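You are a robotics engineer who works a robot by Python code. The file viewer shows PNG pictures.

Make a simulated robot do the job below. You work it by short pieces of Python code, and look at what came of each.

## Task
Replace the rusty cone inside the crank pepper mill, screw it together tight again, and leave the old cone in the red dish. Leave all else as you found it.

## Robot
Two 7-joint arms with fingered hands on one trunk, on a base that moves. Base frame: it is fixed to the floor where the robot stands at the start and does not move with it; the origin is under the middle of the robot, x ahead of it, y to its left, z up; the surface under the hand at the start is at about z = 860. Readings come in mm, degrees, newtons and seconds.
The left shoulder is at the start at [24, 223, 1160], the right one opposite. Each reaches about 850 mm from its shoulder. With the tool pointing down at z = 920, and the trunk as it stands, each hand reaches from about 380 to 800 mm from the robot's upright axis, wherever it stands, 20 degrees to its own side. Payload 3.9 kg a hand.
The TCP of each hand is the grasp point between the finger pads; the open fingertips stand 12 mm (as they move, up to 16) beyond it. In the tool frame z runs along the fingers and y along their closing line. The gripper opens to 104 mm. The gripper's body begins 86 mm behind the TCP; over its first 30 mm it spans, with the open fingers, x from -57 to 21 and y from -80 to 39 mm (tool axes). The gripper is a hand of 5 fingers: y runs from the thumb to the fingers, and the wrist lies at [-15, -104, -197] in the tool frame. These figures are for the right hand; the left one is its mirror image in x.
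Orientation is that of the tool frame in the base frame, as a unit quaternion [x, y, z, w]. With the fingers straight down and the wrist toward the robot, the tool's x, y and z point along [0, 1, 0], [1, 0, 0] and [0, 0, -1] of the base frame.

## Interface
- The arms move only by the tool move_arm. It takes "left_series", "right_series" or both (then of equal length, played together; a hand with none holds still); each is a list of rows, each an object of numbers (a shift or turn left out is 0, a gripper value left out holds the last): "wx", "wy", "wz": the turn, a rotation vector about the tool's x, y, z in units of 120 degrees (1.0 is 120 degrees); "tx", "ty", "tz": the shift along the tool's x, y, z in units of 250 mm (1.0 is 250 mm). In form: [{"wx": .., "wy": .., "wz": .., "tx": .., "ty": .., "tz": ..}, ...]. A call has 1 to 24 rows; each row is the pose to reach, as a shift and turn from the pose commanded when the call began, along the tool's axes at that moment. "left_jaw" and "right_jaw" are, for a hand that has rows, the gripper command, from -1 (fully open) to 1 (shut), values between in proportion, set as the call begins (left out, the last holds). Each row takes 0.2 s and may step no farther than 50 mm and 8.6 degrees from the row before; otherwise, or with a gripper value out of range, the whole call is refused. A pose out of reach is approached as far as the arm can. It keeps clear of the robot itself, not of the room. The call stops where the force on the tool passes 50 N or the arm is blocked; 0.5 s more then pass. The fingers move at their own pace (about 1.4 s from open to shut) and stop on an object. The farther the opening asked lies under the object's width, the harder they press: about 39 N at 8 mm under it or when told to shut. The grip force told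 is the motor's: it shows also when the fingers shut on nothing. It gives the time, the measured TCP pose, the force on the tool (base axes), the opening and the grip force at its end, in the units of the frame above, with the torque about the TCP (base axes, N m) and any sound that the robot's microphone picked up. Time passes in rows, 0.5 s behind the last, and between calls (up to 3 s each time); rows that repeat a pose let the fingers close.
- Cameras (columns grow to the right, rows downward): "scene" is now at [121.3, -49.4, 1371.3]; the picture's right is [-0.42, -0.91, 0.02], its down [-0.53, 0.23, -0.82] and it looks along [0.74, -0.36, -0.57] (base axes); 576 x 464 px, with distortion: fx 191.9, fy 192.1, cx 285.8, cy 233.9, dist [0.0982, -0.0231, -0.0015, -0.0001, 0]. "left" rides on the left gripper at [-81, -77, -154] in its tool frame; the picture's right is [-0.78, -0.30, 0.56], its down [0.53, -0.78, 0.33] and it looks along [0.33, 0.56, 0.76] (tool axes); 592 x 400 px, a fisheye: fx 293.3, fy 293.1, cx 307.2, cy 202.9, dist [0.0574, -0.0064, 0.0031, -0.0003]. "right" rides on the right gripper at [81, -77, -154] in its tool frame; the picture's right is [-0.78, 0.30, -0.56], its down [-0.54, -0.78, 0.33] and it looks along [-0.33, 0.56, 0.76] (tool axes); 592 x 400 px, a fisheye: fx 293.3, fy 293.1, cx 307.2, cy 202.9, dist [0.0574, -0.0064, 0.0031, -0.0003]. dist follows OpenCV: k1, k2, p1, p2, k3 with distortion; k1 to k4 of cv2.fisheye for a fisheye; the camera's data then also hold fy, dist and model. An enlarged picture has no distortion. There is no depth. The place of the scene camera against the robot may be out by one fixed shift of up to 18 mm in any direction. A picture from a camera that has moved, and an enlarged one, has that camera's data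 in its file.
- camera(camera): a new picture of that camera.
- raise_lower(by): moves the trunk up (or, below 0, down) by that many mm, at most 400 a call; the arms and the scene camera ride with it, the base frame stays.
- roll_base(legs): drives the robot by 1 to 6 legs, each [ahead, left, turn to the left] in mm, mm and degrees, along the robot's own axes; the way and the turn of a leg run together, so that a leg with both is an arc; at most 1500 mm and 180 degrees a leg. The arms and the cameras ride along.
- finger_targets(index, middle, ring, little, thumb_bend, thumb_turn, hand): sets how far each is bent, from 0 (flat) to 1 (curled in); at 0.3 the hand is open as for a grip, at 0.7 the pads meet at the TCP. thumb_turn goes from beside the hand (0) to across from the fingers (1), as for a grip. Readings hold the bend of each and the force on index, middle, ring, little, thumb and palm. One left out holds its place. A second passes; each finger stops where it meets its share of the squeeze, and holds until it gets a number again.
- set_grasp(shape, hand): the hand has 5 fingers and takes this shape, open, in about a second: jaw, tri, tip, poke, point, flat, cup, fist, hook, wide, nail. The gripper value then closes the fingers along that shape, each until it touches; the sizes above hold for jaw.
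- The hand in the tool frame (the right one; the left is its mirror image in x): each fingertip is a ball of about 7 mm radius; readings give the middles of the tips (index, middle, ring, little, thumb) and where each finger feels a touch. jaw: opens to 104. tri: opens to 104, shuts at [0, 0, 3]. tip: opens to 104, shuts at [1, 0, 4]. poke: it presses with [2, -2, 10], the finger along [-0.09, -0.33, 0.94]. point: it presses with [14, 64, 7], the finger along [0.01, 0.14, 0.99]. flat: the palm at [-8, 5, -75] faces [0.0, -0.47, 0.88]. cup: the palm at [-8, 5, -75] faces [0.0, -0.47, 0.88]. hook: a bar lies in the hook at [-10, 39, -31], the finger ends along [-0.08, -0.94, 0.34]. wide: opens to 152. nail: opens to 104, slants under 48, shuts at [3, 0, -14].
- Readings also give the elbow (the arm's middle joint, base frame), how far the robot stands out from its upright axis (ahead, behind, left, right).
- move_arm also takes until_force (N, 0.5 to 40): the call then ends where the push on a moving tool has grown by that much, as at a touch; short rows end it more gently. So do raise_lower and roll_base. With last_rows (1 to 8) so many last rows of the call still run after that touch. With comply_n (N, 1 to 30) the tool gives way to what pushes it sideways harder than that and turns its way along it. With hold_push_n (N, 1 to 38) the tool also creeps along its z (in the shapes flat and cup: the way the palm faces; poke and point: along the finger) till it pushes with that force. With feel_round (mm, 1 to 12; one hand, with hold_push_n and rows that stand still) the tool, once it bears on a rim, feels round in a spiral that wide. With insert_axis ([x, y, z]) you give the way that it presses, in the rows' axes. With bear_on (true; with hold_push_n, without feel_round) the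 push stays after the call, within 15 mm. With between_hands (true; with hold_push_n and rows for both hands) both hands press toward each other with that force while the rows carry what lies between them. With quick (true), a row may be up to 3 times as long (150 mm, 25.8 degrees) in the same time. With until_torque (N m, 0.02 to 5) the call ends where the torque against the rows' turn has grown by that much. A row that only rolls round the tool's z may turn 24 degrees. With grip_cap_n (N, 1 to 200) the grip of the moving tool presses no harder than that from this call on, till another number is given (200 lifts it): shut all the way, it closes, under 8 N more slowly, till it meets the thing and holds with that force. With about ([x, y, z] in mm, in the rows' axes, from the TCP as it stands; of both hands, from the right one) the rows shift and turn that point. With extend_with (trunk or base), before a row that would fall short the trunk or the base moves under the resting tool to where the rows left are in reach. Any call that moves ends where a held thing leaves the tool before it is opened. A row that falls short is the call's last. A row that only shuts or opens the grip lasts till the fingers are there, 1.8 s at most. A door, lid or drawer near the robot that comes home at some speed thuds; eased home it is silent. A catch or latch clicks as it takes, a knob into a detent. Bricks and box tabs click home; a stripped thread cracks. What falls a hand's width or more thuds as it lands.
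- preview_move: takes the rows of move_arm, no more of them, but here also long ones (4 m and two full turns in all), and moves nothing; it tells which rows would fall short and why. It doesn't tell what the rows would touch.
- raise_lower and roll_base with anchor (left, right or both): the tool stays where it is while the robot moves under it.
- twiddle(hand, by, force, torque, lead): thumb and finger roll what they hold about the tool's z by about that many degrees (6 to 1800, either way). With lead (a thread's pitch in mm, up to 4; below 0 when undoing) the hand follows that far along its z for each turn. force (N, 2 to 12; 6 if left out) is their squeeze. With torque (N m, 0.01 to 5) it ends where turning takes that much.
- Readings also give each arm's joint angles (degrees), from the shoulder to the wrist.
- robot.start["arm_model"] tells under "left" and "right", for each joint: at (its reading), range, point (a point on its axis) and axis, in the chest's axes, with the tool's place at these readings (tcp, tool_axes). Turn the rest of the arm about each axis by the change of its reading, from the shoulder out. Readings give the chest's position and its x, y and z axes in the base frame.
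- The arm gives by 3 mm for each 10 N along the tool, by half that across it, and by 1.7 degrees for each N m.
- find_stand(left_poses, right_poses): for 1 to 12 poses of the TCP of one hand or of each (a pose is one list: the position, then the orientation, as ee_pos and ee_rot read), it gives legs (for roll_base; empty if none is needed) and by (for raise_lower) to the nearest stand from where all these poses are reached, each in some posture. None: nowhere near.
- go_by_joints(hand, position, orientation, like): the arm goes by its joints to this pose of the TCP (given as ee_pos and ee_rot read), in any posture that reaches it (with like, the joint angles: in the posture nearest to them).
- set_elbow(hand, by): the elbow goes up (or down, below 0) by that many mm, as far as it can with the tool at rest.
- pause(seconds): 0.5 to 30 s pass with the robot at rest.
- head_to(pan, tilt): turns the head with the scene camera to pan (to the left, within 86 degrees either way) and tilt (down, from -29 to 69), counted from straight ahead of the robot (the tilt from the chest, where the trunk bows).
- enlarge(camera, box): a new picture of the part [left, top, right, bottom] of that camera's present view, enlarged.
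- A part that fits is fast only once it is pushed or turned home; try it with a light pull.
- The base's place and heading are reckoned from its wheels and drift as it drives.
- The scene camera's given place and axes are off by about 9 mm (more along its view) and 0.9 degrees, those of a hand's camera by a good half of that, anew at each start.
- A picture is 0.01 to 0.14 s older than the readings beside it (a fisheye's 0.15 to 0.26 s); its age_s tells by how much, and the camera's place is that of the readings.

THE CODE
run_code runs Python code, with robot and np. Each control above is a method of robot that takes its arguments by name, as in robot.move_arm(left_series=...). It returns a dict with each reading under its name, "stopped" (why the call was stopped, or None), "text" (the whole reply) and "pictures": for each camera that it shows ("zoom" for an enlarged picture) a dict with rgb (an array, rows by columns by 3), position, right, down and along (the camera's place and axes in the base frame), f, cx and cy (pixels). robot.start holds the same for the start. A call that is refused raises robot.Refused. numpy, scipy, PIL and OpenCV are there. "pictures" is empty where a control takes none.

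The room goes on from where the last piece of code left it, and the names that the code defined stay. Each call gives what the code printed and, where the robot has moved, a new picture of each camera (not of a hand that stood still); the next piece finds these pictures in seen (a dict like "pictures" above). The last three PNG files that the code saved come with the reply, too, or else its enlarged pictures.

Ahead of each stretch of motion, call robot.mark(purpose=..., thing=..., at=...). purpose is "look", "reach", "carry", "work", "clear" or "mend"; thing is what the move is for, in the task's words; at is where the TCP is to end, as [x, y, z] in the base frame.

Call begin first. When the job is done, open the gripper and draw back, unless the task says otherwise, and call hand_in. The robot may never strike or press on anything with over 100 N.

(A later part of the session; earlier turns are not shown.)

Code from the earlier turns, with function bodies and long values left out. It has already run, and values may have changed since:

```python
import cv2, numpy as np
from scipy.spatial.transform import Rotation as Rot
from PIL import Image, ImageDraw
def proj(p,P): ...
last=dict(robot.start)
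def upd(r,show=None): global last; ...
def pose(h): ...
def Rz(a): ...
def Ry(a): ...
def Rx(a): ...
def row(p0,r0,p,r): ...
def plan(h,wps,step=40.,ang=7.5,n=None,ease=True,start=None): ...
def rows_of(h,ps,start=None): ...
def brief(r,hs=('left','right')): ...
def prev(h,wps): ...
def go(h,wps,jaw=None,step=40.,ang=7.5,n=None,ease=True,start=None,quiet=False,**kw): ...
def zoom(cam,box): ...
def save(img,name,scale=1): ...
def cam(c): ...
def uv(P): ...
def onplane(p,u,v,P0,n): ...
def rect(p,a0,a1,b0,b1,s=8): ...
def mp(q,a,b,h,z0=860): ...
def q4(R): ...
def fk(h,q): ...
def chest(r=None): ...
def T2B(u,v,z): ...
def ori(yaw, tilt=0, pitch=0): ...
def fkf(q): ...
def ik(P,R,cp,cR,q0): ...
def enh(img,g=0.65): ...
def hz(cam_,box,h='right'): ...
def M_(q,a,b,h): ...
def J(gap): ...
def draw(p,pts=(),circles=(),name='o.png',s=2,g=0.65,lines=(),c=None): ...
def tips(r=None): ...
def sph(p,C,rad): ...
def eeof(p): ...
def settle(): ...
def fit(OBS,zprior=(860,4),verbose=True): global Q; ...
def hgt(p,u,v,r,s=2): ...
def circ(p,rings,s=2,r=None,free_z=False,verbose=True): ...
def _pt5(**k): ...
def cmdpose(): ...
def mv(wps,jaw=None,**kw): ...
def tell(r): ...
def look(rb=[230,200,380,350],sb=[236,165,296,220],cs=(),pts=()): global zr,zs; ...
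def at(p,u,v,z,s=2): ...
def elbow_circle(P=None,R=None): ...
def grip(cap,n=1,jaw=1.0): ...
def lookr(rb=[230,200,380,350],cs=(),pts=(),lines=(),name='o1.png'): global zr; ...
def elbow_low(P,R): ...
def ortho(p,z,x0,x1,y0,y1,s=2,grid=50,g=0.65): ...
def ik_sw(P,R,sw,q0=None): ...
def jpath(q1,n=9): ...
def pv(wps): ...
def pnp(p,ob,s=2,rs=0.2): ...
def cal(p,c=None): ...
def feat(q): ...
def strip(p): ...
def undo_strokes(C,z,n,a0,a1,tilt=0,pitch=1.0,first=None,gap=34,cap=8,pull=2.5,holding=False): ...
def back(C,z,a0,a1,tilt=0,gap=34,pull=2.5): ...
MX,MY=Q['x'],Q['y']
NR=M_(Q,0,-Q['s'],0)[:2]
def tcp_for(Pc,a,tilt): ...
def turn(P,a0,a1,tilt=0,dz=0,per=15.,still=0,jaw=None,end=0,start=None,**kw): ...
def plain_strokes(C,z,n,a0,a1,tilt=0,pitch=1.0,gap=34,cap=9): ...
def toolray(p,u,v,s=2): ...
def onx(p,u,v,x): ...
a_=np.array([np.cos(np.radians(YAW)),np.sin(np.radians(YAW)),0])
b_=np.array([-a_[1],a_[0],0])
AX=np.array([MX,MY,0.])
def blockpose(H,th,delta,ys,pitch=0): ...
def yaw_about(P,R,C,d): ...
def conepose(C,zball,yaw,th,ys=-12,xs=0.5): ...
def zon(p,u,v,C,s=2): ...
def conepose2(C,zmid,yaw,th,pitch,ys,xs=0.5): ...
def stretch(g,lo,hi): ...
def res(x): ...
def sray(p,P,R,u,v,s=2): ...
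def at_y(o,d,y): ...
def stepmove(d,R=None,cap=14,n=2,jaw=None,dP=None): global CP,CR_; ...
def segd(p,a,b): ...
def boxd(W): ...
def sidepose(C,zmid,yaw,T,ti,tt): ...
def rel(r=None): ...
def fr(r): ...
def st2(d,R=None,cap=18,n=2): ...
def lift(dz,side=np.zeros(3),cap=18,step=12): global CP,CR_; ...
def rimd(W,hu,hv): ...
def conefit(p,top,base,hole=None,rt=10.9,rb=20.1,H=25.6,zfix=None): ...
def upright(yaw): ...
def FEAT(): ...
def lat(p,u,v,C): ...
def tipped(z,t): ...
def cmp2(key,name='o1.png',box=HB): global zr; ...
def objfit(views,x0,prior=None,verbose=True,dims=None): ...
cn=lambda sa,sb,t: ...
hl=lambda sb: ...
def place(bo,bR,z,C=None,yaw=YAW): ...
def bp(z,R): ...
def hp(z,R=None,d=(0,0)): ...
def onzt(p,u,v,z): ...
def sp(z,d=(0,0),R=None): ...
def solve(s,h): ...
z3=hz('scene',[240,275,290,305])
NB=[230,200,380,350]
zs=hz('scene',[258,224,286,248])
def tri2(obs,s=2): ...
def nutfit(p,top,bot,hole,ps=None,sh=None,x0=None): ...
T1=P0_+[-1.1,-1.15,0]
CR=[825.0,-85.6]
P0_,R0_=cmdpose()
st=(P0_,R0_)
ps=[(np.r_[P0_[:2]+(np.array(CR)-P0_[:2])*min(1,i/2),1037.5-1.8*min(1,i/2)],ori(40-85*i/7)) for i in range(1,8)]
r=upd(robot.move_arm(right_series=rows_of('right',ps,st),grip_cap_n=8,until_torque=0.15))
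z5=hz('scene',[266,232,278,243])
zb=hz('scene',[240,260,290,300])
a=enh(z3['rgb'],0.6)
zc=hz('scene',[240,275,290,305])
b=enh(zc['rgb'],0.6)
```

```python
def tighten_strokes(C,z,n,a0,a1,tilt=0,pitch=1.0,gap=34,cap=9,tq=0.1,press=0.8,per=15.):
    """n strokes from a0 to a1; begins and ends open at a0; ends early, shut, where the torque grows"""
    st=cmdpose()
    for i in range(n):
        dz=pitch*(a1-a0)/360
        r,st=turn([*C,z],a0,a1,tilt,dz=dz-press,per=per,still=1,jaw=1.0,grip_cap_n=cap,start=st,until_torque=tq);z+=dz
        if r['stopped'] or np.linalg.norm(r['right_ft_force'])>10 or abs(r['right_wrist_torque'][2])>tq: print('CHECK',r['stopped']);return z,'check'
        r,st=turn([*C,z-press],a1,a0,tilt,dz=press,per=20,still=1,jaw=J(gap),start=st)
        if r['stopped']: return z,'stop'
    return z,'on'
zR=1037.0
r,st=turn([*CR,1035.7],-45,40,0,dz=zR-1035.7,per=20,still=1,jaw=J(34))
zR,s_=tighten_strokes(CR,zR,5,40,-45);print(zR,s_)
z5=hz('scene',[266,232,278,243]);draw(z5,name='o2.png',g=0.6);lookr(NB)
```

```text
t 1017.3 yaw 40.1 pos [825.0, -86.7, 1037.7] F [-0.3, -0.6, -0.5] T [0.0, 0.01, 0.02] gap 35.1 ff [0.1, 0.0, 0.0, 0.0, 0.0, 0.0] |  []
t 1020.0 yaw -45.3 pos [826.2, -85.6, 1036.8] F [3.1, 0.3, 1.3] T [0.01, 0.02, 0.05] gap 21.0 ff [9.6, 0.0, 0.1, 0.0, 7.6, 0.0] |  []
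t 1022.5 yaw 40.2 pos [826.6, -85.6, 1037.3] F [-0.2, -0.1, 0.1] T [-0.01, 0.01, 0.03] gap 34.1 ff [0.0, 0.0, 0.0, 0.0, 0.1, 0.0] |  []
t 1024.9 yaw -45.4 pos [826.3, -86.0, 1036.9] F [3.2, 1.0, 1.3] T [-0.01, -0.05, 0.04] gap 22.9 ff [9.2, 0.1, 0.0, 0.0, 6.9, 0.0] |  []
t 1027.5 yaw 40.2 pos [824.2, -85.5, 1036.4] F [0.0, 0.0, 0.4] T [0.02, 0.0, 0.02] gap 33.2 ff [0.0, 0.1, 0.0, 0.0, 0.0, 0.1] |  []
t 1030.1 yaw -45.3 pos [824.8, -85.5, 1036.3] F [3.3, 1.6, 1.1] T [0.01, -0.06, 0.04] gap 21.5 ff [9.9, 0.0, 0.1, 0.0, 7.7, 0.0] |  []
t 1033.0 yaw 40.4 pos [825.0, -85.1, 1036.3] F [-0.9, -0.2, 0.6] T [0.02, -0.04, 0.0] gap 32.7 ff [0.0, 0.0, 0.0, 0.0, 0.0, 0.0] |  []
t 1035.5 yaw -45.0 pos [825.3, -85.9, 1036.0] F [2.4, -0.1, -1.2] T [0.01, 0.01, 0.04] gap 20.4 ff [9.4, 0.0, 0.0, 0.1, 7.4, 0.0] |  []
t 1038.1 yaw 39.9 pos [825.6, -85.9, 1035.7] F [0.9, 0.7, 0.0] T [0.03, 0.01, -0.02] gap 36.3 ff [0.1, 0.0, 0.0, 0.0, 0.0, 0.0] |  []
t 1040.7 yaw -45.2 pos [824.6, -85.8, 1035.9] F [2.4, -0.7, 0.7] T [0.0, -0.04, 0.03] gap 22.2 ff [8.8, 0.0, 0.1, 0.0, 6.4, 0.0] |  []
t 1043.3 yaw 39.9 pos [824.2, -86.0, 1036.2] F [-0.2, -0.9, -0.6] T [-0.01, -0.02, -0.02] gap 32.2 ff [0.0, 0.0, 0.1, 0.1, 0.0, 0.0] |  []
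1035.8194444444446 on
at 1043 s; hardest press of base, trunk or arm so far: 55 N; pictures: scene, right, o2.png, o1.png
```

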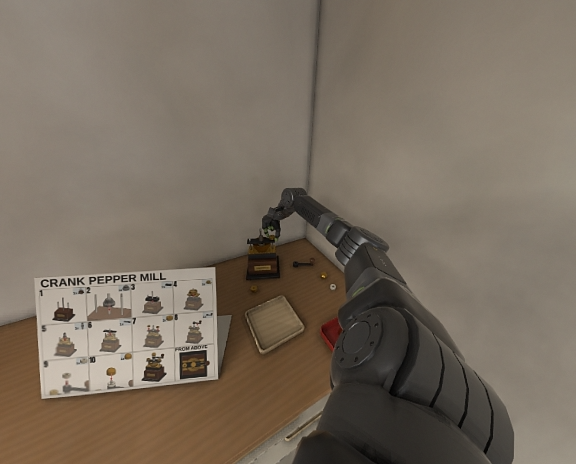

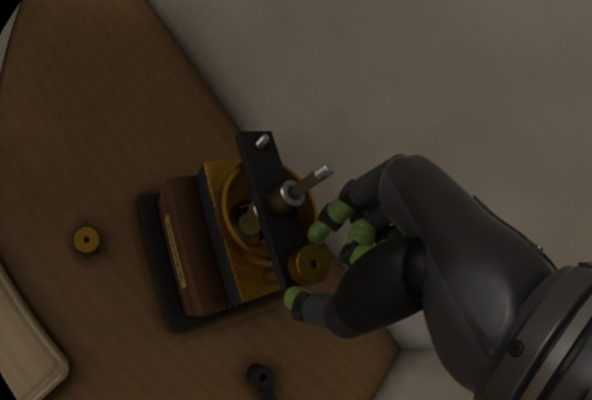

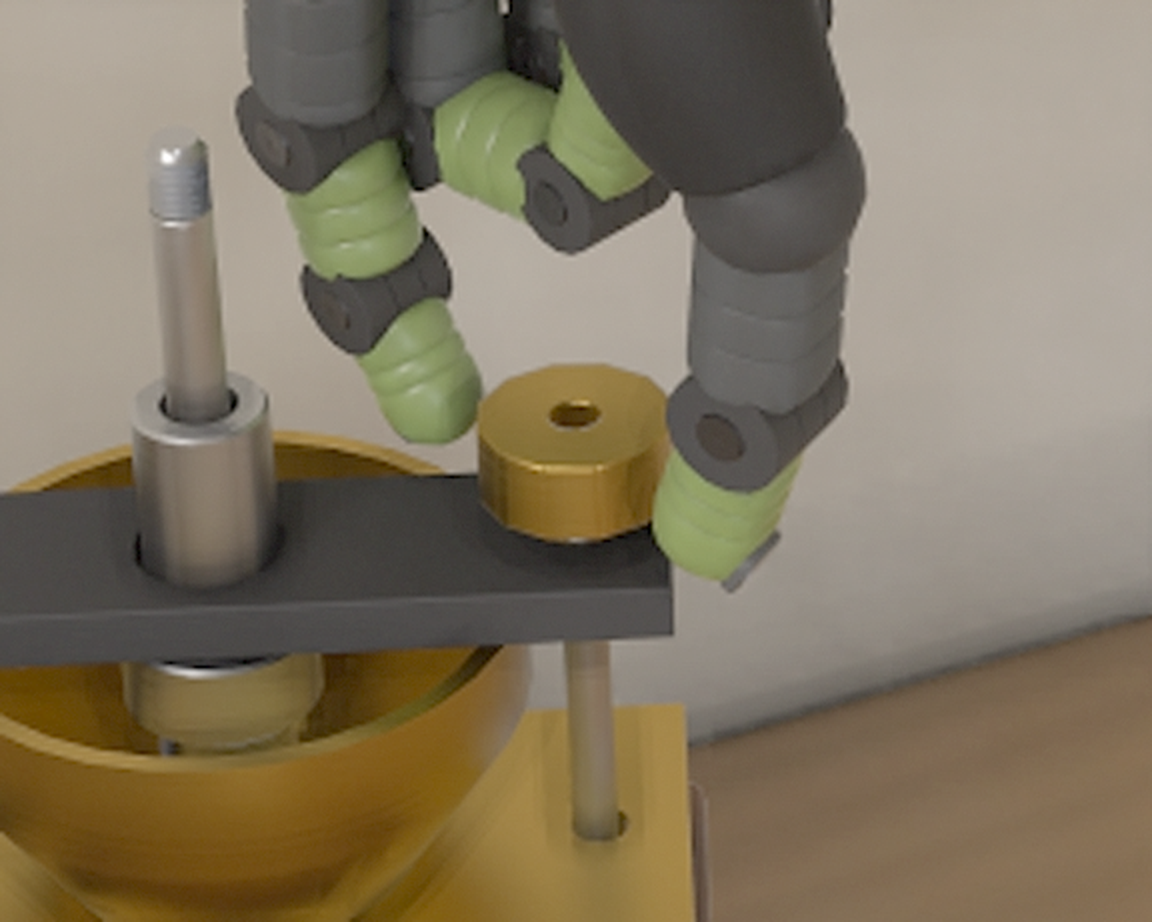

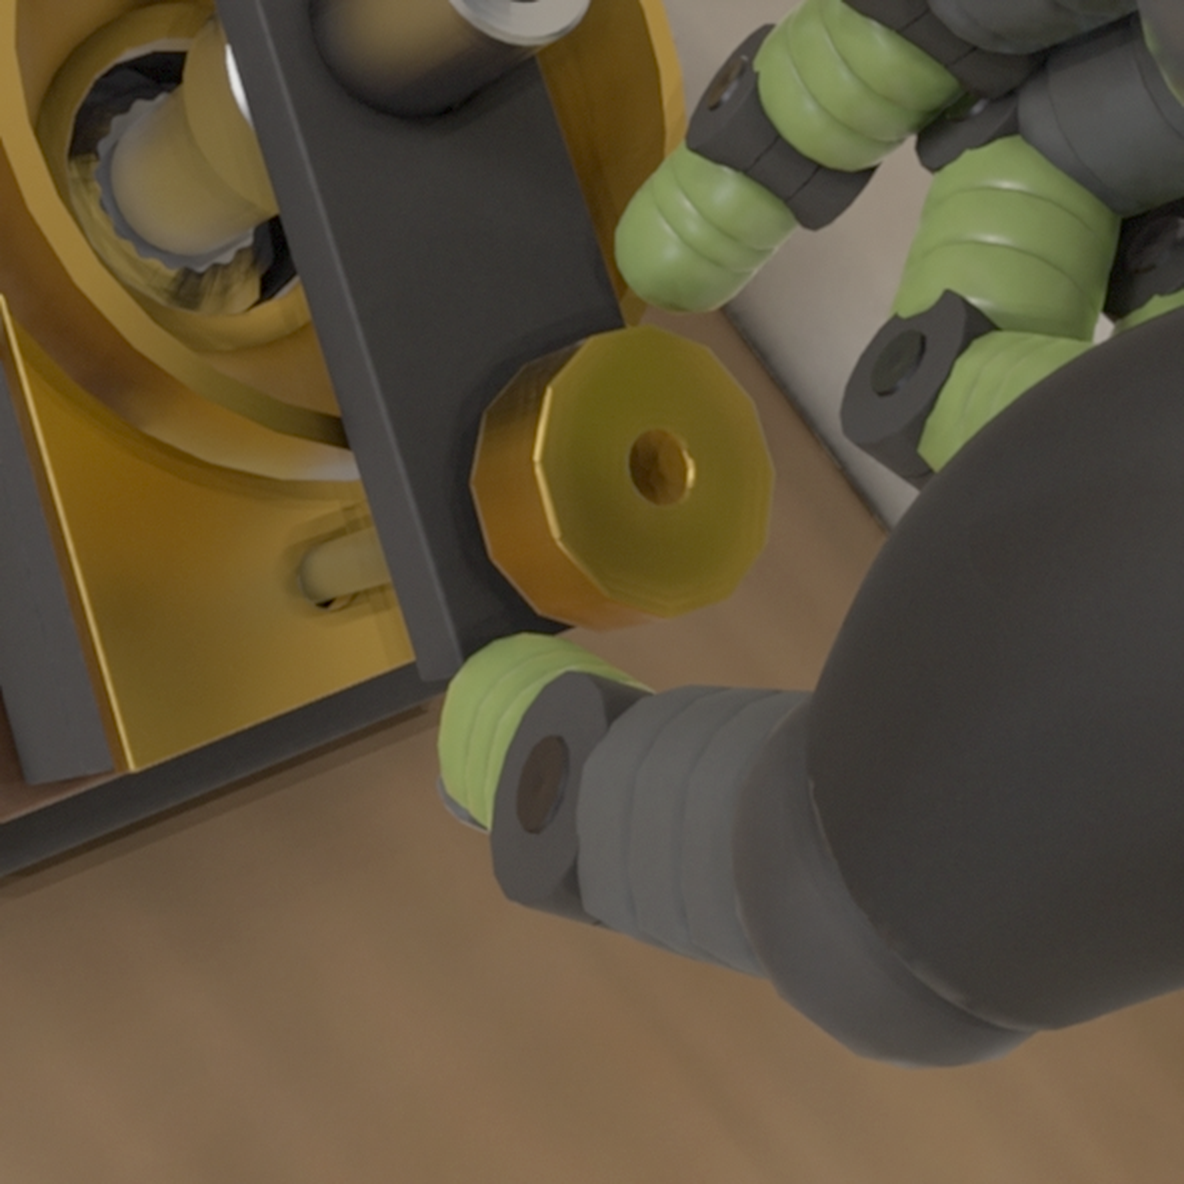

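```python
zR,s_=tighten_strokes(CR,zR,12,40,-45,tq=0.09,press=0.5);print(zR,s_)
z5=hz('scene',[266,232,278,243]);draw(z5,name='o2.png',g=0.6);lookr(NB)
```

```text
t 1045.9 yaw -45.2 pos [826.2, -84.6, 1035.2] F [1.9, -0.7, 0.0] T [0.01, -0.02, 0.09] gap 20.7 ff [9.6, 0.0, 0.0, 0.0, 8.0, 0.1] |  []
t 1048.6 yaw 40.1 pos [825.8, -84.7, 1035.4] F [0.2, 0.0, 0.6] T [0.02, 0.03, 0.02] gap 32.7 ff [0.0, 0.1, 0.1, 0.0, 0.0, 0.0] |  []
t 1051.1 yaw -45.3 pos [827.3, -85.5, 1034.9] F [5.1, 1.4, 0.5] T [0.04, -0.01, 0.01] gap 20.9 ff [10.5, 0.0, 0.0, 0.0, 7.8, 0.1] |  []
t 1054.6 yaw 40.1 pos [826.9, -85.4, 1035.3] F [0.2, 0.5, -0.5] T [-0.04, 0.0, 0.01] gap 32.9 ff [0.1, 0.1, 0.0, 0.0, 0.0, 0.0] |  []
t 1057.2 yaw -45.2 pos [825.9, -86.3, 1033.5] F [2.3, -0.5, 0.9] T [-0.01, 0.04, 0.01] gap 21.0 ff [7.1, 0.0, 0.0, 0.0, 5.3, 0.0] |  []
t 1059.7 yaw 40.2 pos [825.9, -84.8, 1034.5] F [-0.3, -0.5, -0.5] T [-0.01, -0.01, 0.03] gap 34.8 ff [0.0, 0.1, 0.0, 0.1, 0.0, 0.1] |  []
t 1062.1 yaw -45.2 pos [825.8, -86.6, 1034.0] F [4.0, -0.1, 0.8] T [0.02, -0.05, 0.04] gap 20.2 ff [9.1, 0.0, 0.1, 0.0, 6.6, 0.0] |  []
t 1064.6 yaw 40.0 pos [824.6, -85.0, 1034.4] F [0.0, -0.4, -0.1] T [0.0, 0.02, -0.01] gap 36.7 ff [0.1, 0.1, 0.0, 0.0, 0.0, 0.0] |  []
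t 1067.5 yaw -45.3 pos [825.3, -85.9, 1034.3] F [3.4, 0.9, -0.1] T [-0.02, -0.05, 0.02] gap 21.2 ff [9.5, 0.0, 0.1, 0.1, 7.5, 0.1] |  []
t 1070.1 yaw 40.1 pos [824.4, -85.2, 1034.4] F [-0.3, 0.1, -0.2] T [0.02, 0.01, -0.01] gap 33.3 ff [0.0, 0.1, 0.1, 0.0, 0.1, 0.1] |  []
t 1072.7 yaw -45.6 pos [826.1, -86.4, 1035.6] F [4.9, 2.8, 0.3] T [0.02, 0.01, 0.05] gap 20.1 ff [9.7, 0.0, 0.0, 0.0, 7.9, 0.1] |  []
t 1075.8 yaw 39.9 pos [825.4, -85.0, 1033.7] F [-0.2, -0.5, -0.6] T [0.03, 0.0, 0.01] gap 31.6 ff [0.0, 0.1, 0.0, 0.1, 0.0, 0.0] |  []
t 1078.4 yaw -45.2 pos [824.3, -86.4, 1033.4] F [2.5, 0.0, -0.5] T [-0.01, -0.03, 0.06] gap 23.5 ff [4.6, 0.1, 0.0, 0.0, 3.3, 0.0] |  []
t 1081.0 yaw 39.8 pos [824.2, -85.9, 1033.1] F [0.0, 0.5, 0.3] T [0.0, 0.0, 0.0] gap 35.2 ff [0.0, 0.1, 0.0, 0.0, 0.1, 0.0] |  []
t 1083.8 yaw -45.3 pos [826.3, -87.1, 1033.4] F [4.6, 1.7, -0.4] T [-0.01, -0.06, 0.02] gap 20.6 ff [9.5, 0.0, 0.1, 0.0, 8.0, 0.0] |  []
t 1087.3 yaw 40.1 pos [825.2, -85.4, 1033.9] F [-1.1, 0.0, -0.7] T [0.0, -0.04, 0.02] gap 32.7 ff [0.0, 0.1, 0.0, 0.1, 0.1, 0.1] |  []
t 1089.9 yaw -45.2 pos [826.3, -86.4, 1033.7] F [4.2, 1.5, 0.1] T [-0.01, 0.01, 0.03] gap 21.5 ff [9.3, 0.1, 0.1, 0.0, 7.0, 0.0] |  []
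t 1092.6 yaw 40.2 pos [824.5, -86.6, 1033.8] F [0.3, -0.4, 0.2] T [-0.01, 0.0, -0.01] gap 37.3 ff [0.1, 0.0, 0.0, 0.1, 0.0, 0.1] |  []
t 1095.3 yaw -45.0 pos [824.8, -86.2, 1032.8] F [1.2, 0.3, 0.3] T [0.01, 0.01, 0.05] gap 22.4 ff [8.7, 0.0, 0.0, 0.1, 7.3, 0.0] |  []
t 1098.0 yaw 40.2 pos [824.6, -85.7, 1034.5] F [0.4, 0.5, -1.1] T [-0.03, -0.02, -0.03] gap 34.5 ff [0.0, 0.0, 0.1, 0.0, 0.0, 0.0] |  []
t 1100.8 yaw -45.3 pos [827.1, -87.0, 1033.7] F [4.6, 2.1, -0.3] T [-0.03, -0.05, 0.0] gap 20.2 ff [10.1, 0.0, 0.0, 0.0, 8.1, 0.0] |  []
t 1103.8 yaw 40.1 pos [824.8, -85.9, 1031.9] F [0.1, 1.0, -0.1] T [-0.01, -0.01, 0.02] gap 35.6 ff [0.0, 0.0, 0.1, 0.1, 0.0, 0.0] |  []
t 1106.1 yaw -45.2 pos [825.3, -85.4, 1031.5] F [0.8, 0.0, 0.3] T [0.04, 0.03, 0.03] gap 24.4 ff [6.1, 0.1, 0.0, 0.0, 5.5, 0.0] |  []
t 1108.8 yaw 40.2 pos [825.2, -85.7, 1034.0] F [-0.4, 0.6, -0.3] T [0.02, 0.01, -0.02] gap 35.4 ff [0.1, 0.0, 0.1, 0.0, 0.0, 0.0] |  []
1032.9861111111115 on
at 1109 s; hardest press of base, trunk or arm so far: 55 N; pictures: scene, right, o2.png, o1.png
```

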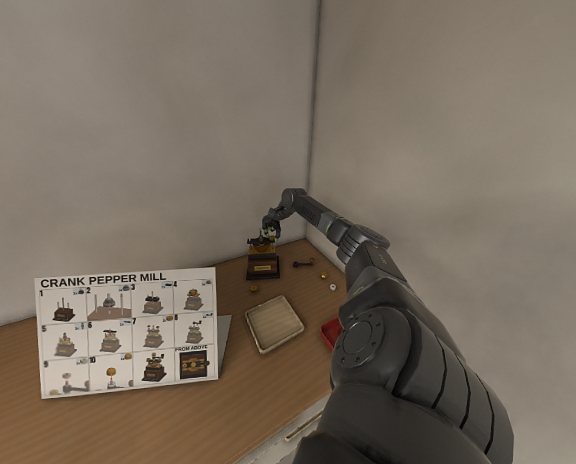

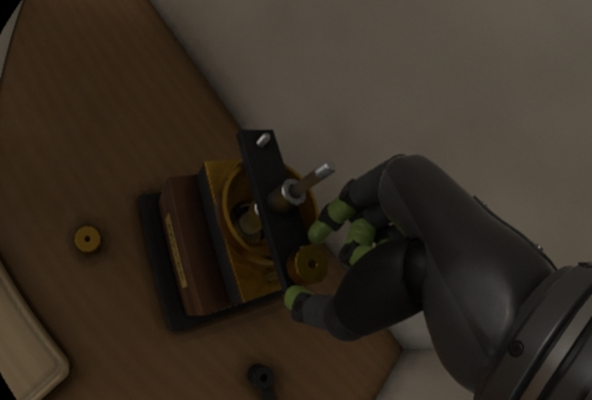

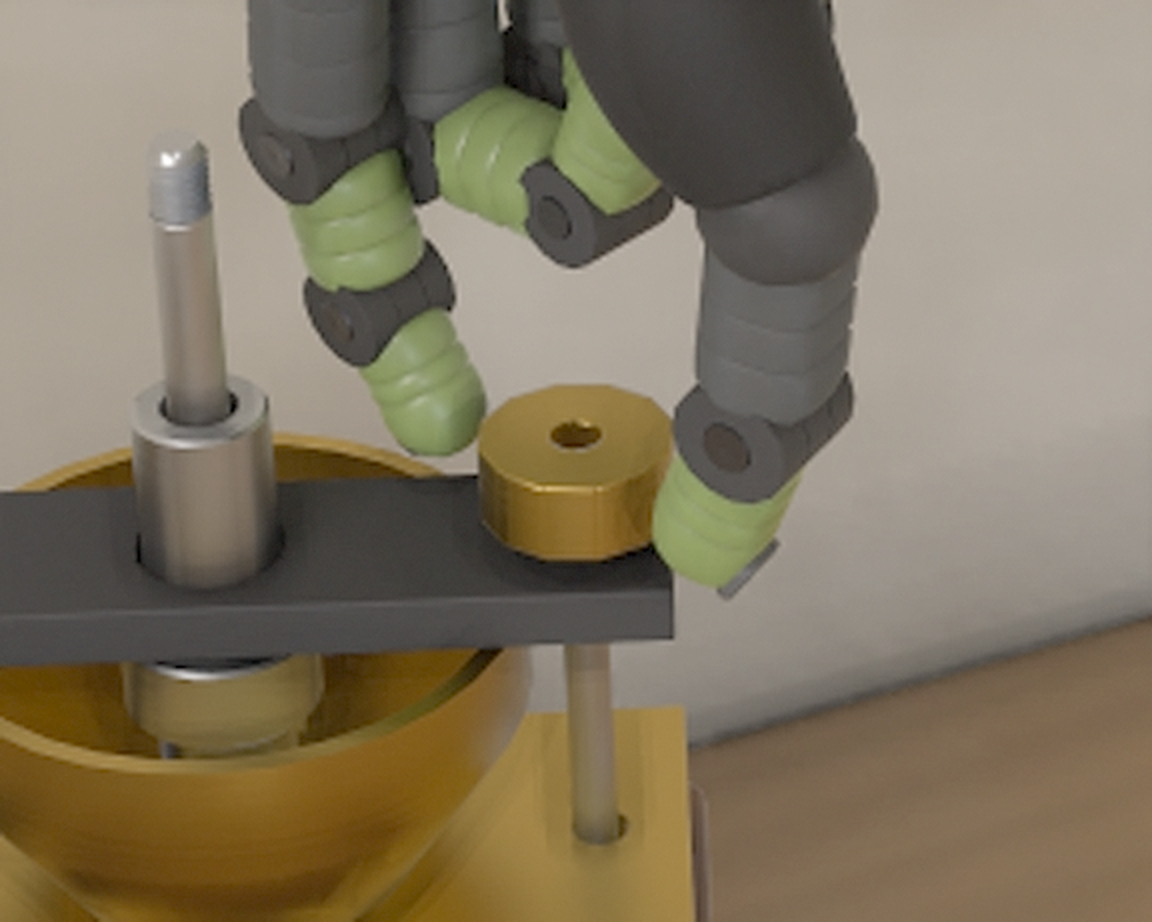

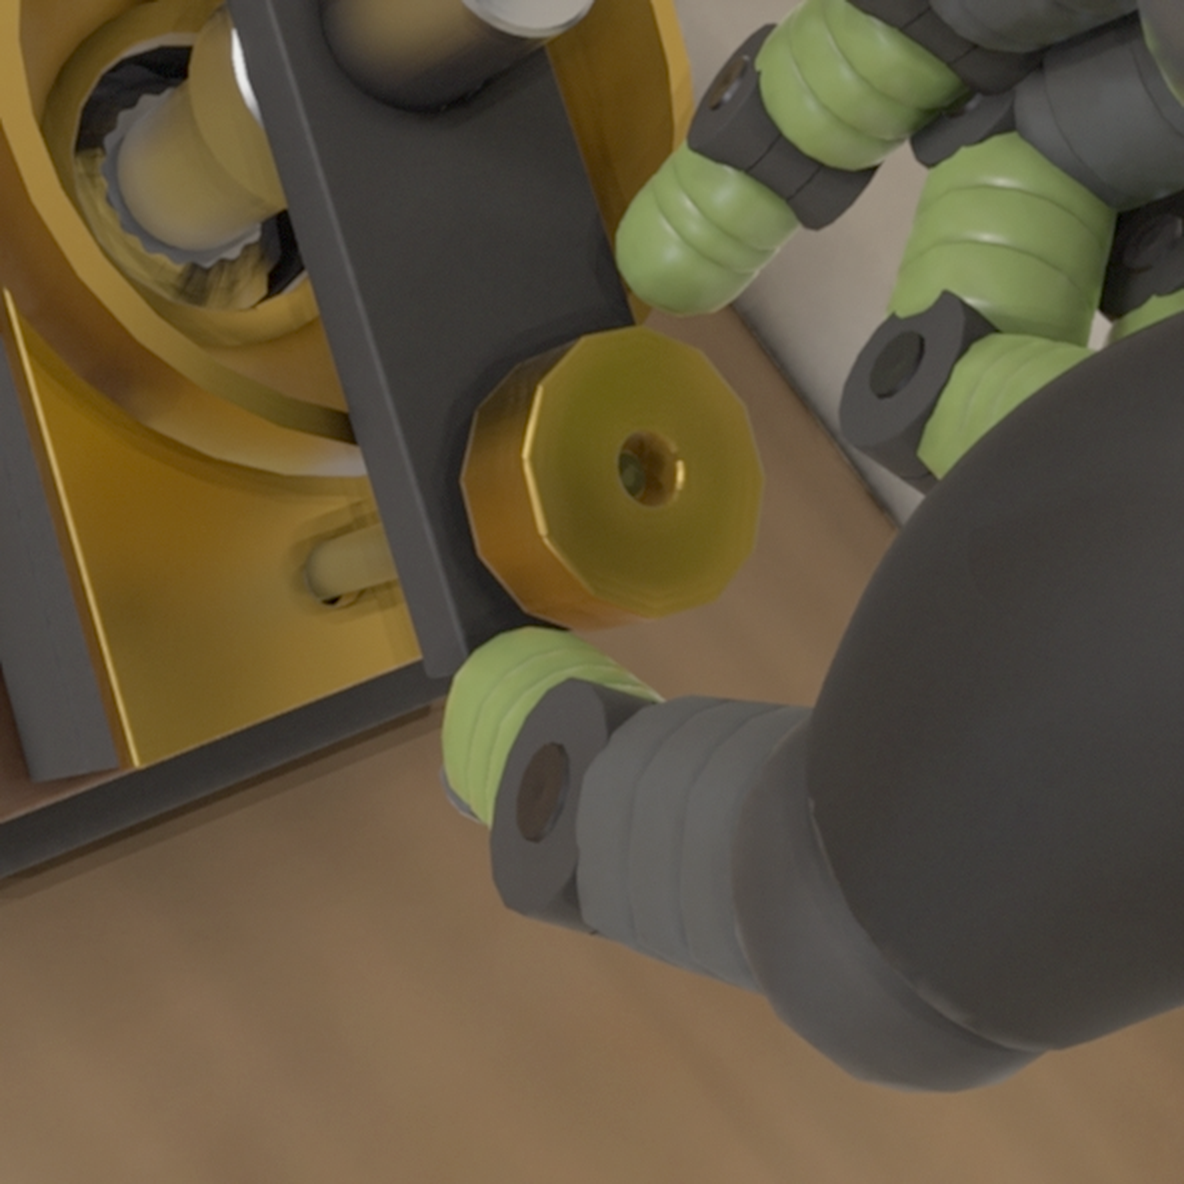

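```python
CR2=[825.4,-85.5]
zR,s_=tighten_strokes(CR2,1033.3,3,40,-45,tq=0.10,press=0.2,cap=14,per=8.5);print(zR,s_)
r=robot.move_arm(right_series=[dict(tx=0.)]*1,grip_cap_n=14) if False else None
z5=hz('scene',[262,230,282,246]);draw(z5,name='o2.png',g=0.6);lookr(NB)
print(last['text'])
```

```text
t 1112.8 yaw -45.1 pos [826.0, -86.6, 1032.3] F [2.7, -1.1, 0.0] T [-0.01, -0.03, 0.07] gap 21.4 ff [15.0, 0.0, 0.0, 0.1, 12.1, 0.0] |  []
t 1115.4 yaw 40.1 pos [823.8, -84.7, 1032.4] F [-0.2, -0.1, 0.7] T [-0.01, 0.0, -0.01] gap 35.0 ff [0.0, 0.0, 0.0, 0.0, 0.1, 0.2] |  []
t 1118.3 yaw 7.9 pos [825.5, -84.0, 1032.3] F [-0.2, 3.3, -0.2] T [0.01, -0.03, 0.09] gap 19.4 ff [15.1, 0.1, 0.0, 0.1, 12.6, 0.0] | stopped in row 6 (right hand): the torque grew by the amount asked; th []
CHECK stopped in row 6 (right hand): the torque grew by the amount asked; the commanded pose is now the measured one
1032.8277777777778 check
time: 1118.3
left_ee_pos: [284.2, 426.4, 1162.9]
left_ee_rot: [0.578, 0.816, -0.001, 0.0]
left_ft_force: [-1.2, 0.0, -0.5]
left_wrist_torque: [0.01, 0.03, -0.02]
left_finger_gap: 103.7
left_grasp_force: 0.0
left_shape: jaw
left_bend: [0.3, 0.3, 0.3, 0.3, 0.3, 0.97]
left_finger forces: [0.0, 0.1, 0.0, 0.0, 0.0, 0.1]
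left_fingertips: [[-7.0, 57.3, 3.0], [11.2, 58.1, 3.5], [27.0, 60.4, -0.9], [43.6, 57.1, -19.8], [0.5, -59.4, 1.8]]
left_joint angles: [71.5, 26.8, -49.3, 103.9, 57.7, -93.2, 30.5]
left_elbow: [-69.0, 466.6, 1193.4]
right_ee_pos: [825.5, -84.0, 1032.3]
right_ee_rot: [0.657, 0.754, 0.003, -0.003]
right_ft_force: [-0.2, 3.3, -0.2]
right_wrist_torque: [0.01, -0.03, 0.09]
right_finger_gap: 19.4
right_grasp_force: 13.8
right_shape: tip
right_bend: [0.63, 1.0, 1.0, 1.0, 0.62, 1.0]
right_finger forces: [15.1, 0.1, 0.0, 0.1, 12.6, 0.0]
right_fingertips: [[-0.2, 17.1, 3.8], [-7.7, -2.1, -58.0], [-26.2, -3.8, -66.0], [-37.1, -5.2, -70.9], [-0.1, -17.9, 2.8]]
right_touch: [[-1.8, 12.0, 3.9], -, -, -, [-0.6, -13.3, 3.6]]
right_joint angles: [33.2, 73.0, -21.4, 70.2, 53.9, -64.3, 31.7]
right_elbow: [468.4, -273.5, 1200.3]
right joints allow a turn about the tool's z of: [90.0, -60.0]
trunk travel left (down, up): [-390.0, 1.0]
robot x, y, heading: [11.0, 9.6, 49.4]
stands out: [577.0, 300.0, 430.0, 743.0]
chest position: [-7.7, -15.3, 1275.8]
chest axes: [[0.6504, 0.7596, -0.0018], [-0.7596, 0.6504, 0.002], [0.0027, 0.0, 1.0]]
head pan, tilt: [-60.1, 32.0]
hardest press of base, trunk or arm so far: 55 N
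stops so far: 1
stopped in row 6 (right hand): the torque grew by the amount asked; the commanded pose is now the measured one
at 1118 s; hardest press of base, trunk or arm so far: 55 N; pictures: scene, right, o2.png, o1.png
```

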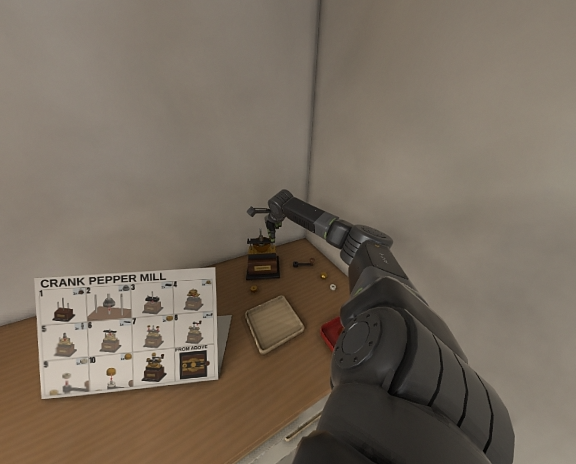

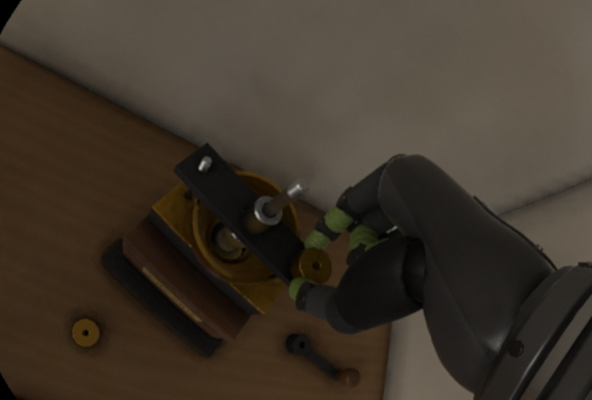

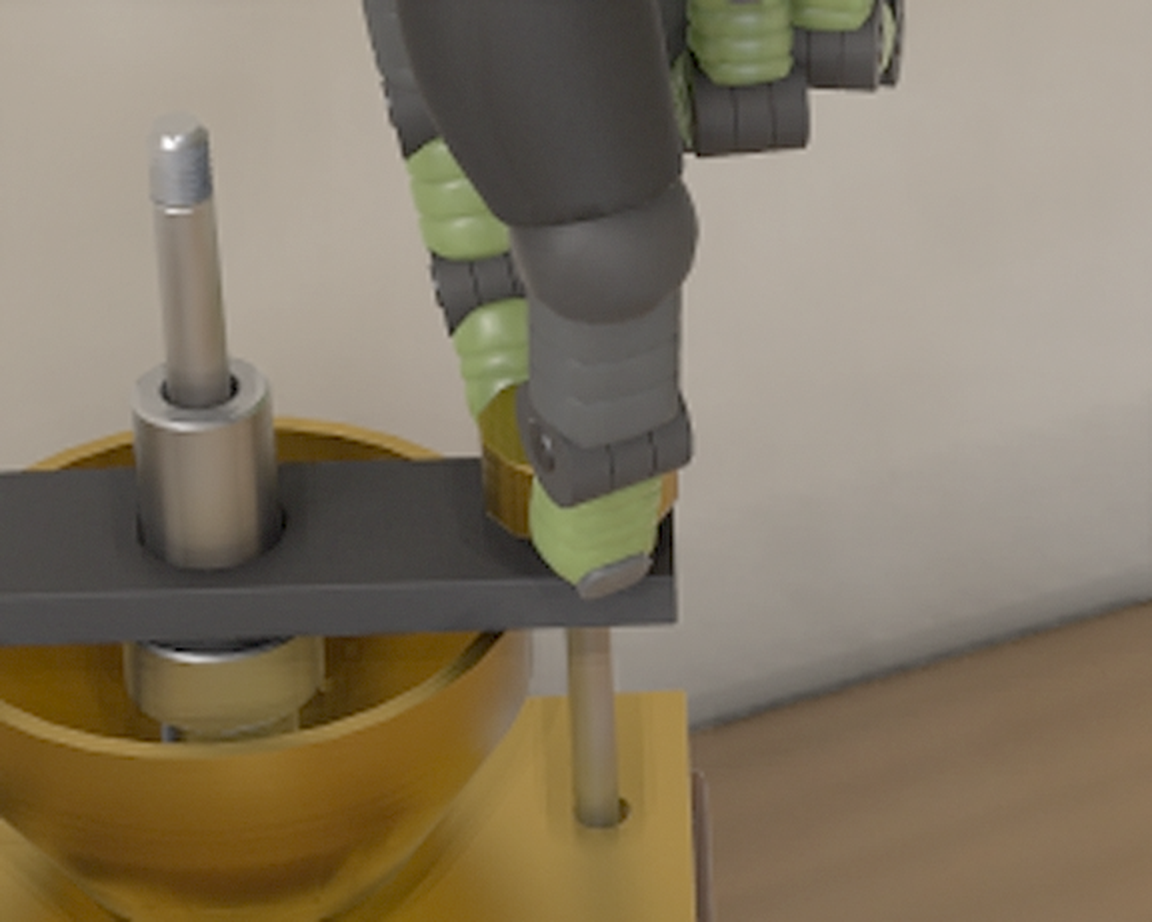

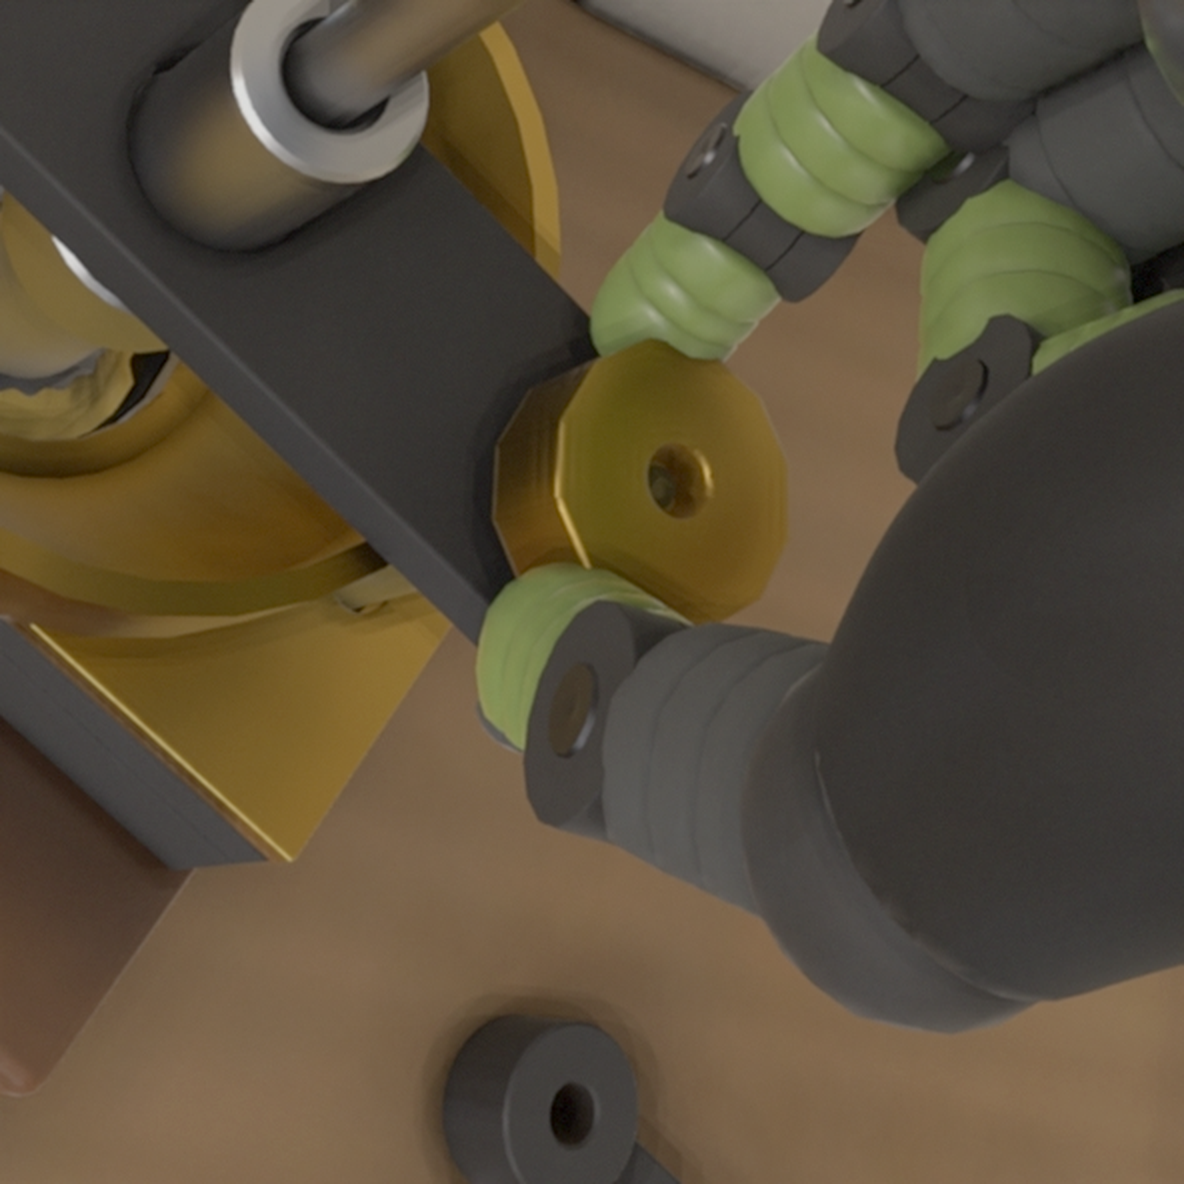

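```python
import cv2
def rect(p,C,z,half=18,n=560,g=0.55):
    q=cal(p);t=np.linspace(half,-half,n);X,Y=np.meshgrid(t,t,indexing='ij')
    W=np.c_[C[0]+X.ravel(),C[1]+Y.ravel(),np.full(n*n,z)];px=proj(q,W).astype(np.float32)
    return cv2.remap(enh(p['rgb'],g),px[:,0].reshape(n,n),px[:,1].reshape(n,n),cv2.INTER_CUBIC)
NZ=[275,235,345,300]
def nutview(z=1035.8):
    p=hz('right',NZ);P,R=eeof(p);return rect(p,P,z)
def yawof(R): M=R.as_matrix();return float(np.degrees(np.arctan2(M[1,1],M[0,1])))
def twist(d,C,cap,tq,per=3.,dz=0):
    st=cmdpose();k=int(np.ceil(abs(d)/per));ps=[yaw_about(st[0]+[0,0,dz*i/k],st[1],C,d*i/k) for i in range(1,k+1)]
    r=upd(robot.move_arm(right_series=rows_of('right',ps,st),grip_cap_n=cap,until_torque=tq))
    print('t',r['time'],'yaw',round(yawof(Rot.from_quat(r['right_ee_rot'])),1),'pos',r['right_ee_pos'],'F',r['right_ft_force'],'T',r['right_wrist_torque'],'gap',r['right_finger_gap'],'ff',r['right_finger forces'],'touch',r.get('right_touch'),'|',(r['stopped'] or '')[:70],[l for l in r['text'].split('\n') if 'sound' in l or 'heard' in l])
    return r
NV=[nutview()]
P0_,R0_=cmdpose();print(P0_,yawof(R0_))
r=twist(-21,[P0_[0],P0_[1]],18,0.10)
NV.append(nutview());Image.fromarray(np.hstack(NV)).save('o1.png')
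```

```text
[ 825.2  -83.1 1032.8] 7.641765254877995
t 1120.3 yaw -13.2 pos [827.3, -82.7, 1032.2] F [1.8, 2.8, -0.1] T [0.01, 0.0, 0.13] gap 18.4 ff [18.8, 0.1, 0.1, 0.0, 16.0, 0.1] touch [[-1.1, 12.8, 3.8], None, None, None, [-1.2, -13.3, 2.8]] |  []
at 1120 s; hardest press of base, trunk or arm so far: 55 N; pictures: scene, right, o1.png
```

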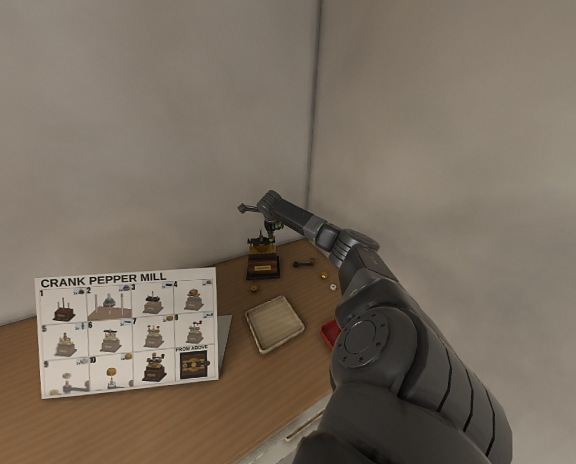

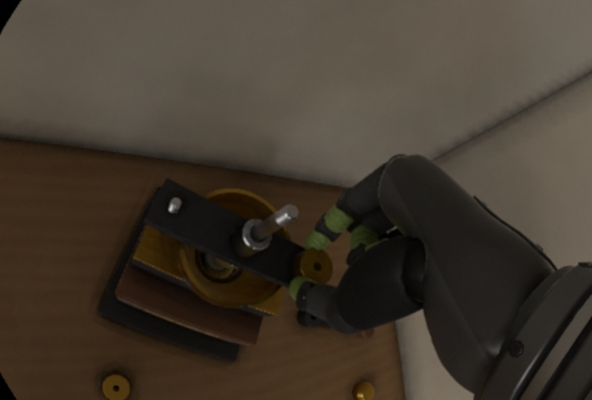

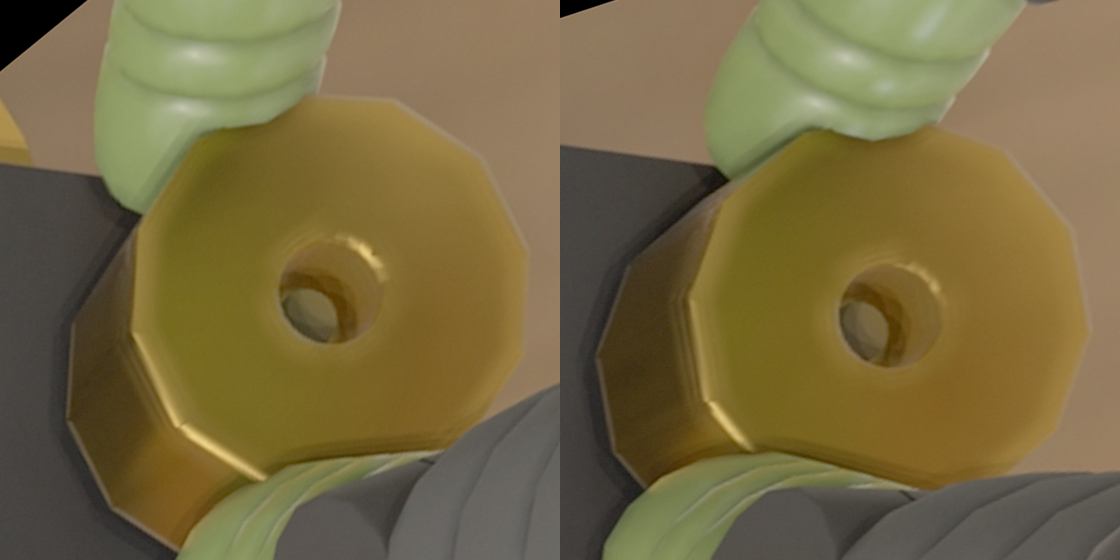

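```python
P0_,R0_=cmdpose()
r=twist(-27,[P0_[0]+0.3,P0_[1]+0.2],20,0.10)
NV.append(nutview());Image.fromarray(np.hstack(NV[-2:])).save('o1.png')
print(robot.preview_move(right_series=[dict(tx=0.)])['text'][:200])
```

```text
t 1122.5 yaw -40.1 pos [831.9, -81.6, 1034.2] F [17.4, 5.1, 0.4] T [0.05, -0.06, 0.03] gap 7.5 ff [23.3, 0.0, 0.1, 0.0, 0.1, 0.0] touch [[1.1, 3.0, 3.7], None, None, None, None] |  []
every row is in reach
right fingertips at the last pose, as now bent (base frame): [[831.0, -85.0, 1031.0], [819.0, -88.0, 1091.0], [805.0, -101.0, 1099.0], [797.0, -108.0, 1104.0], [833.0, -79.0, 103
at 1123 s; hardest press of base, trunk or arm so far: 55 N; pictures: scene, right, o1.png
```

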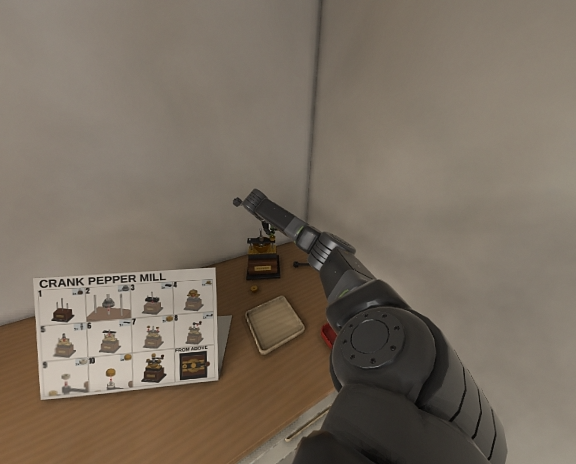

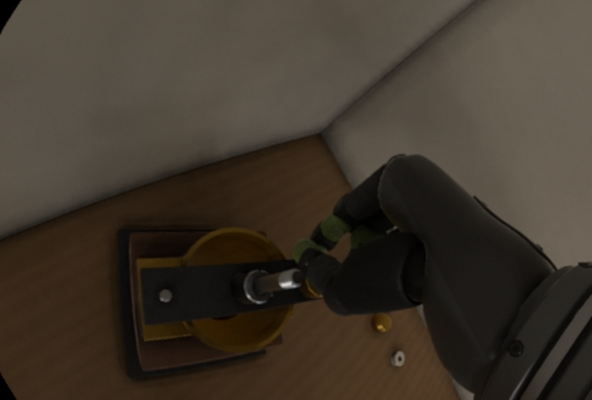

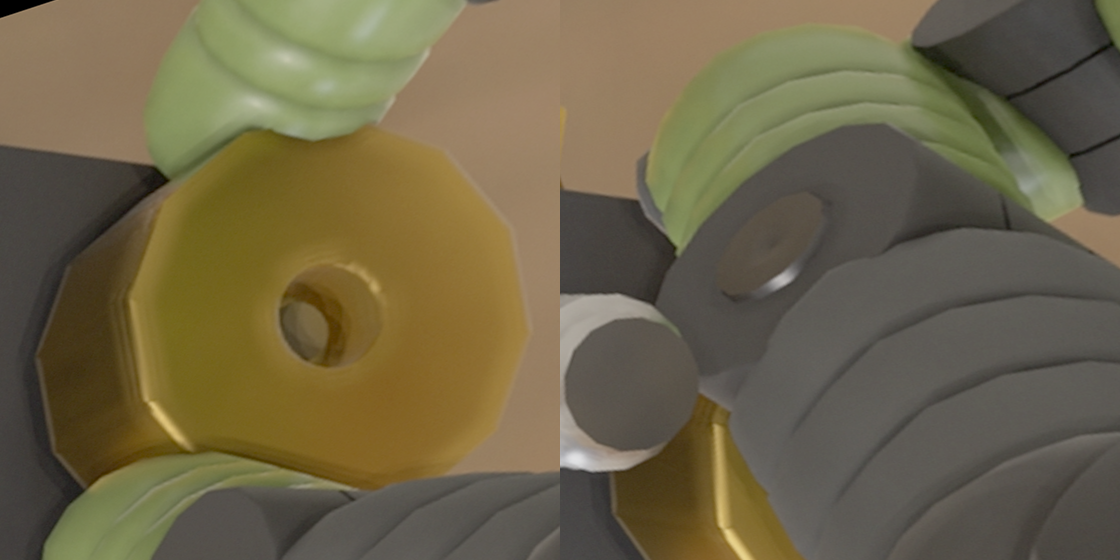

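```python
z5=hz('scene',[250,222,290,254]);draw(z5,name='o2.png',g=0.6);lookr(NB)
print(last['text'].split('left_elbow')[1]);print(cmdpose()[0],tips())
print(lat(z5,0,0,AX))
zb=hz('scene',[240,260,290,300]);draw(zb,name='o3.png',g=0.6)
```

```text
: [-69.3, 467.9, 1191.5]
right_ee_pos: [831.9, -81.6, 1034.2]
right_ee_rot: [0.907, 0.422, 0.009, 0.002]
right_ft_force: [17.4, 5.1, 0.4]
right_wrist_torque: [0.05, -0.06, 0.03]
right_finger_gap: 7.5
right_grasp_force: 19.8
right_shape: tip
right_bend: [0.71, 1.0, 1.0, 1.0, 0.72, 0.99]
right_finger forces: [23.3, 0.0, 0.1, 0.0, 0.1, 0.0]
right_fingertips: [[1.6, 5.4, 0.9], [-7.7, -2.1, -58.0], [-26.2, -3.8, -66.0], [-37.1, -5.2, -70.9], [7.7, 2.9, -2.7]]
right_touch: [[1.1, 3.0, 3.7], -, -, -, -]
right_joint angles: [49.2, 59.4, -26.8, 63.4, 23.3, -92.9, 74.0]
right_elbow: [489.3, -201.5, 1175.7]
right joints allow a turn about the tool's z of: [40.0, -110.0]
trunk travel left (down, up): [-390.0, 1.0]
robot x, y, heading: [11.0, 9.6, 49.4]
stands out: [579.0, 299.0, 430.0, 726.0]
chest position: [-2.2, -12.5, 1277.1]
chest axes: [[0.6504, 0.7596, -0.0046], [-0.7596, 0.6504, 0.0037], [0.0057, 0.0011, 1.0]]
head pan, tilt: [-60.1, 32.0]
hardest press of base, trunk or arm so far: 55 N
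stops so far: 1
[ 825.6  -82.9 1032.7] [[ 837.1  -83.9 1033.4]
 [ 824.3  -86.4 1092.1]
 [ 810.9  -99.5 1099.8]
 [ 802.8 -106.9 1104.5]
 [ 839.   -77.6 1037. ]]
(38.76, [-0.02, 1.0, 0.0])
at 1123 s; hardest press of base, trunk or arm so far: 55 N; pictures: scene, o2.png, o1.png, o3.png
```

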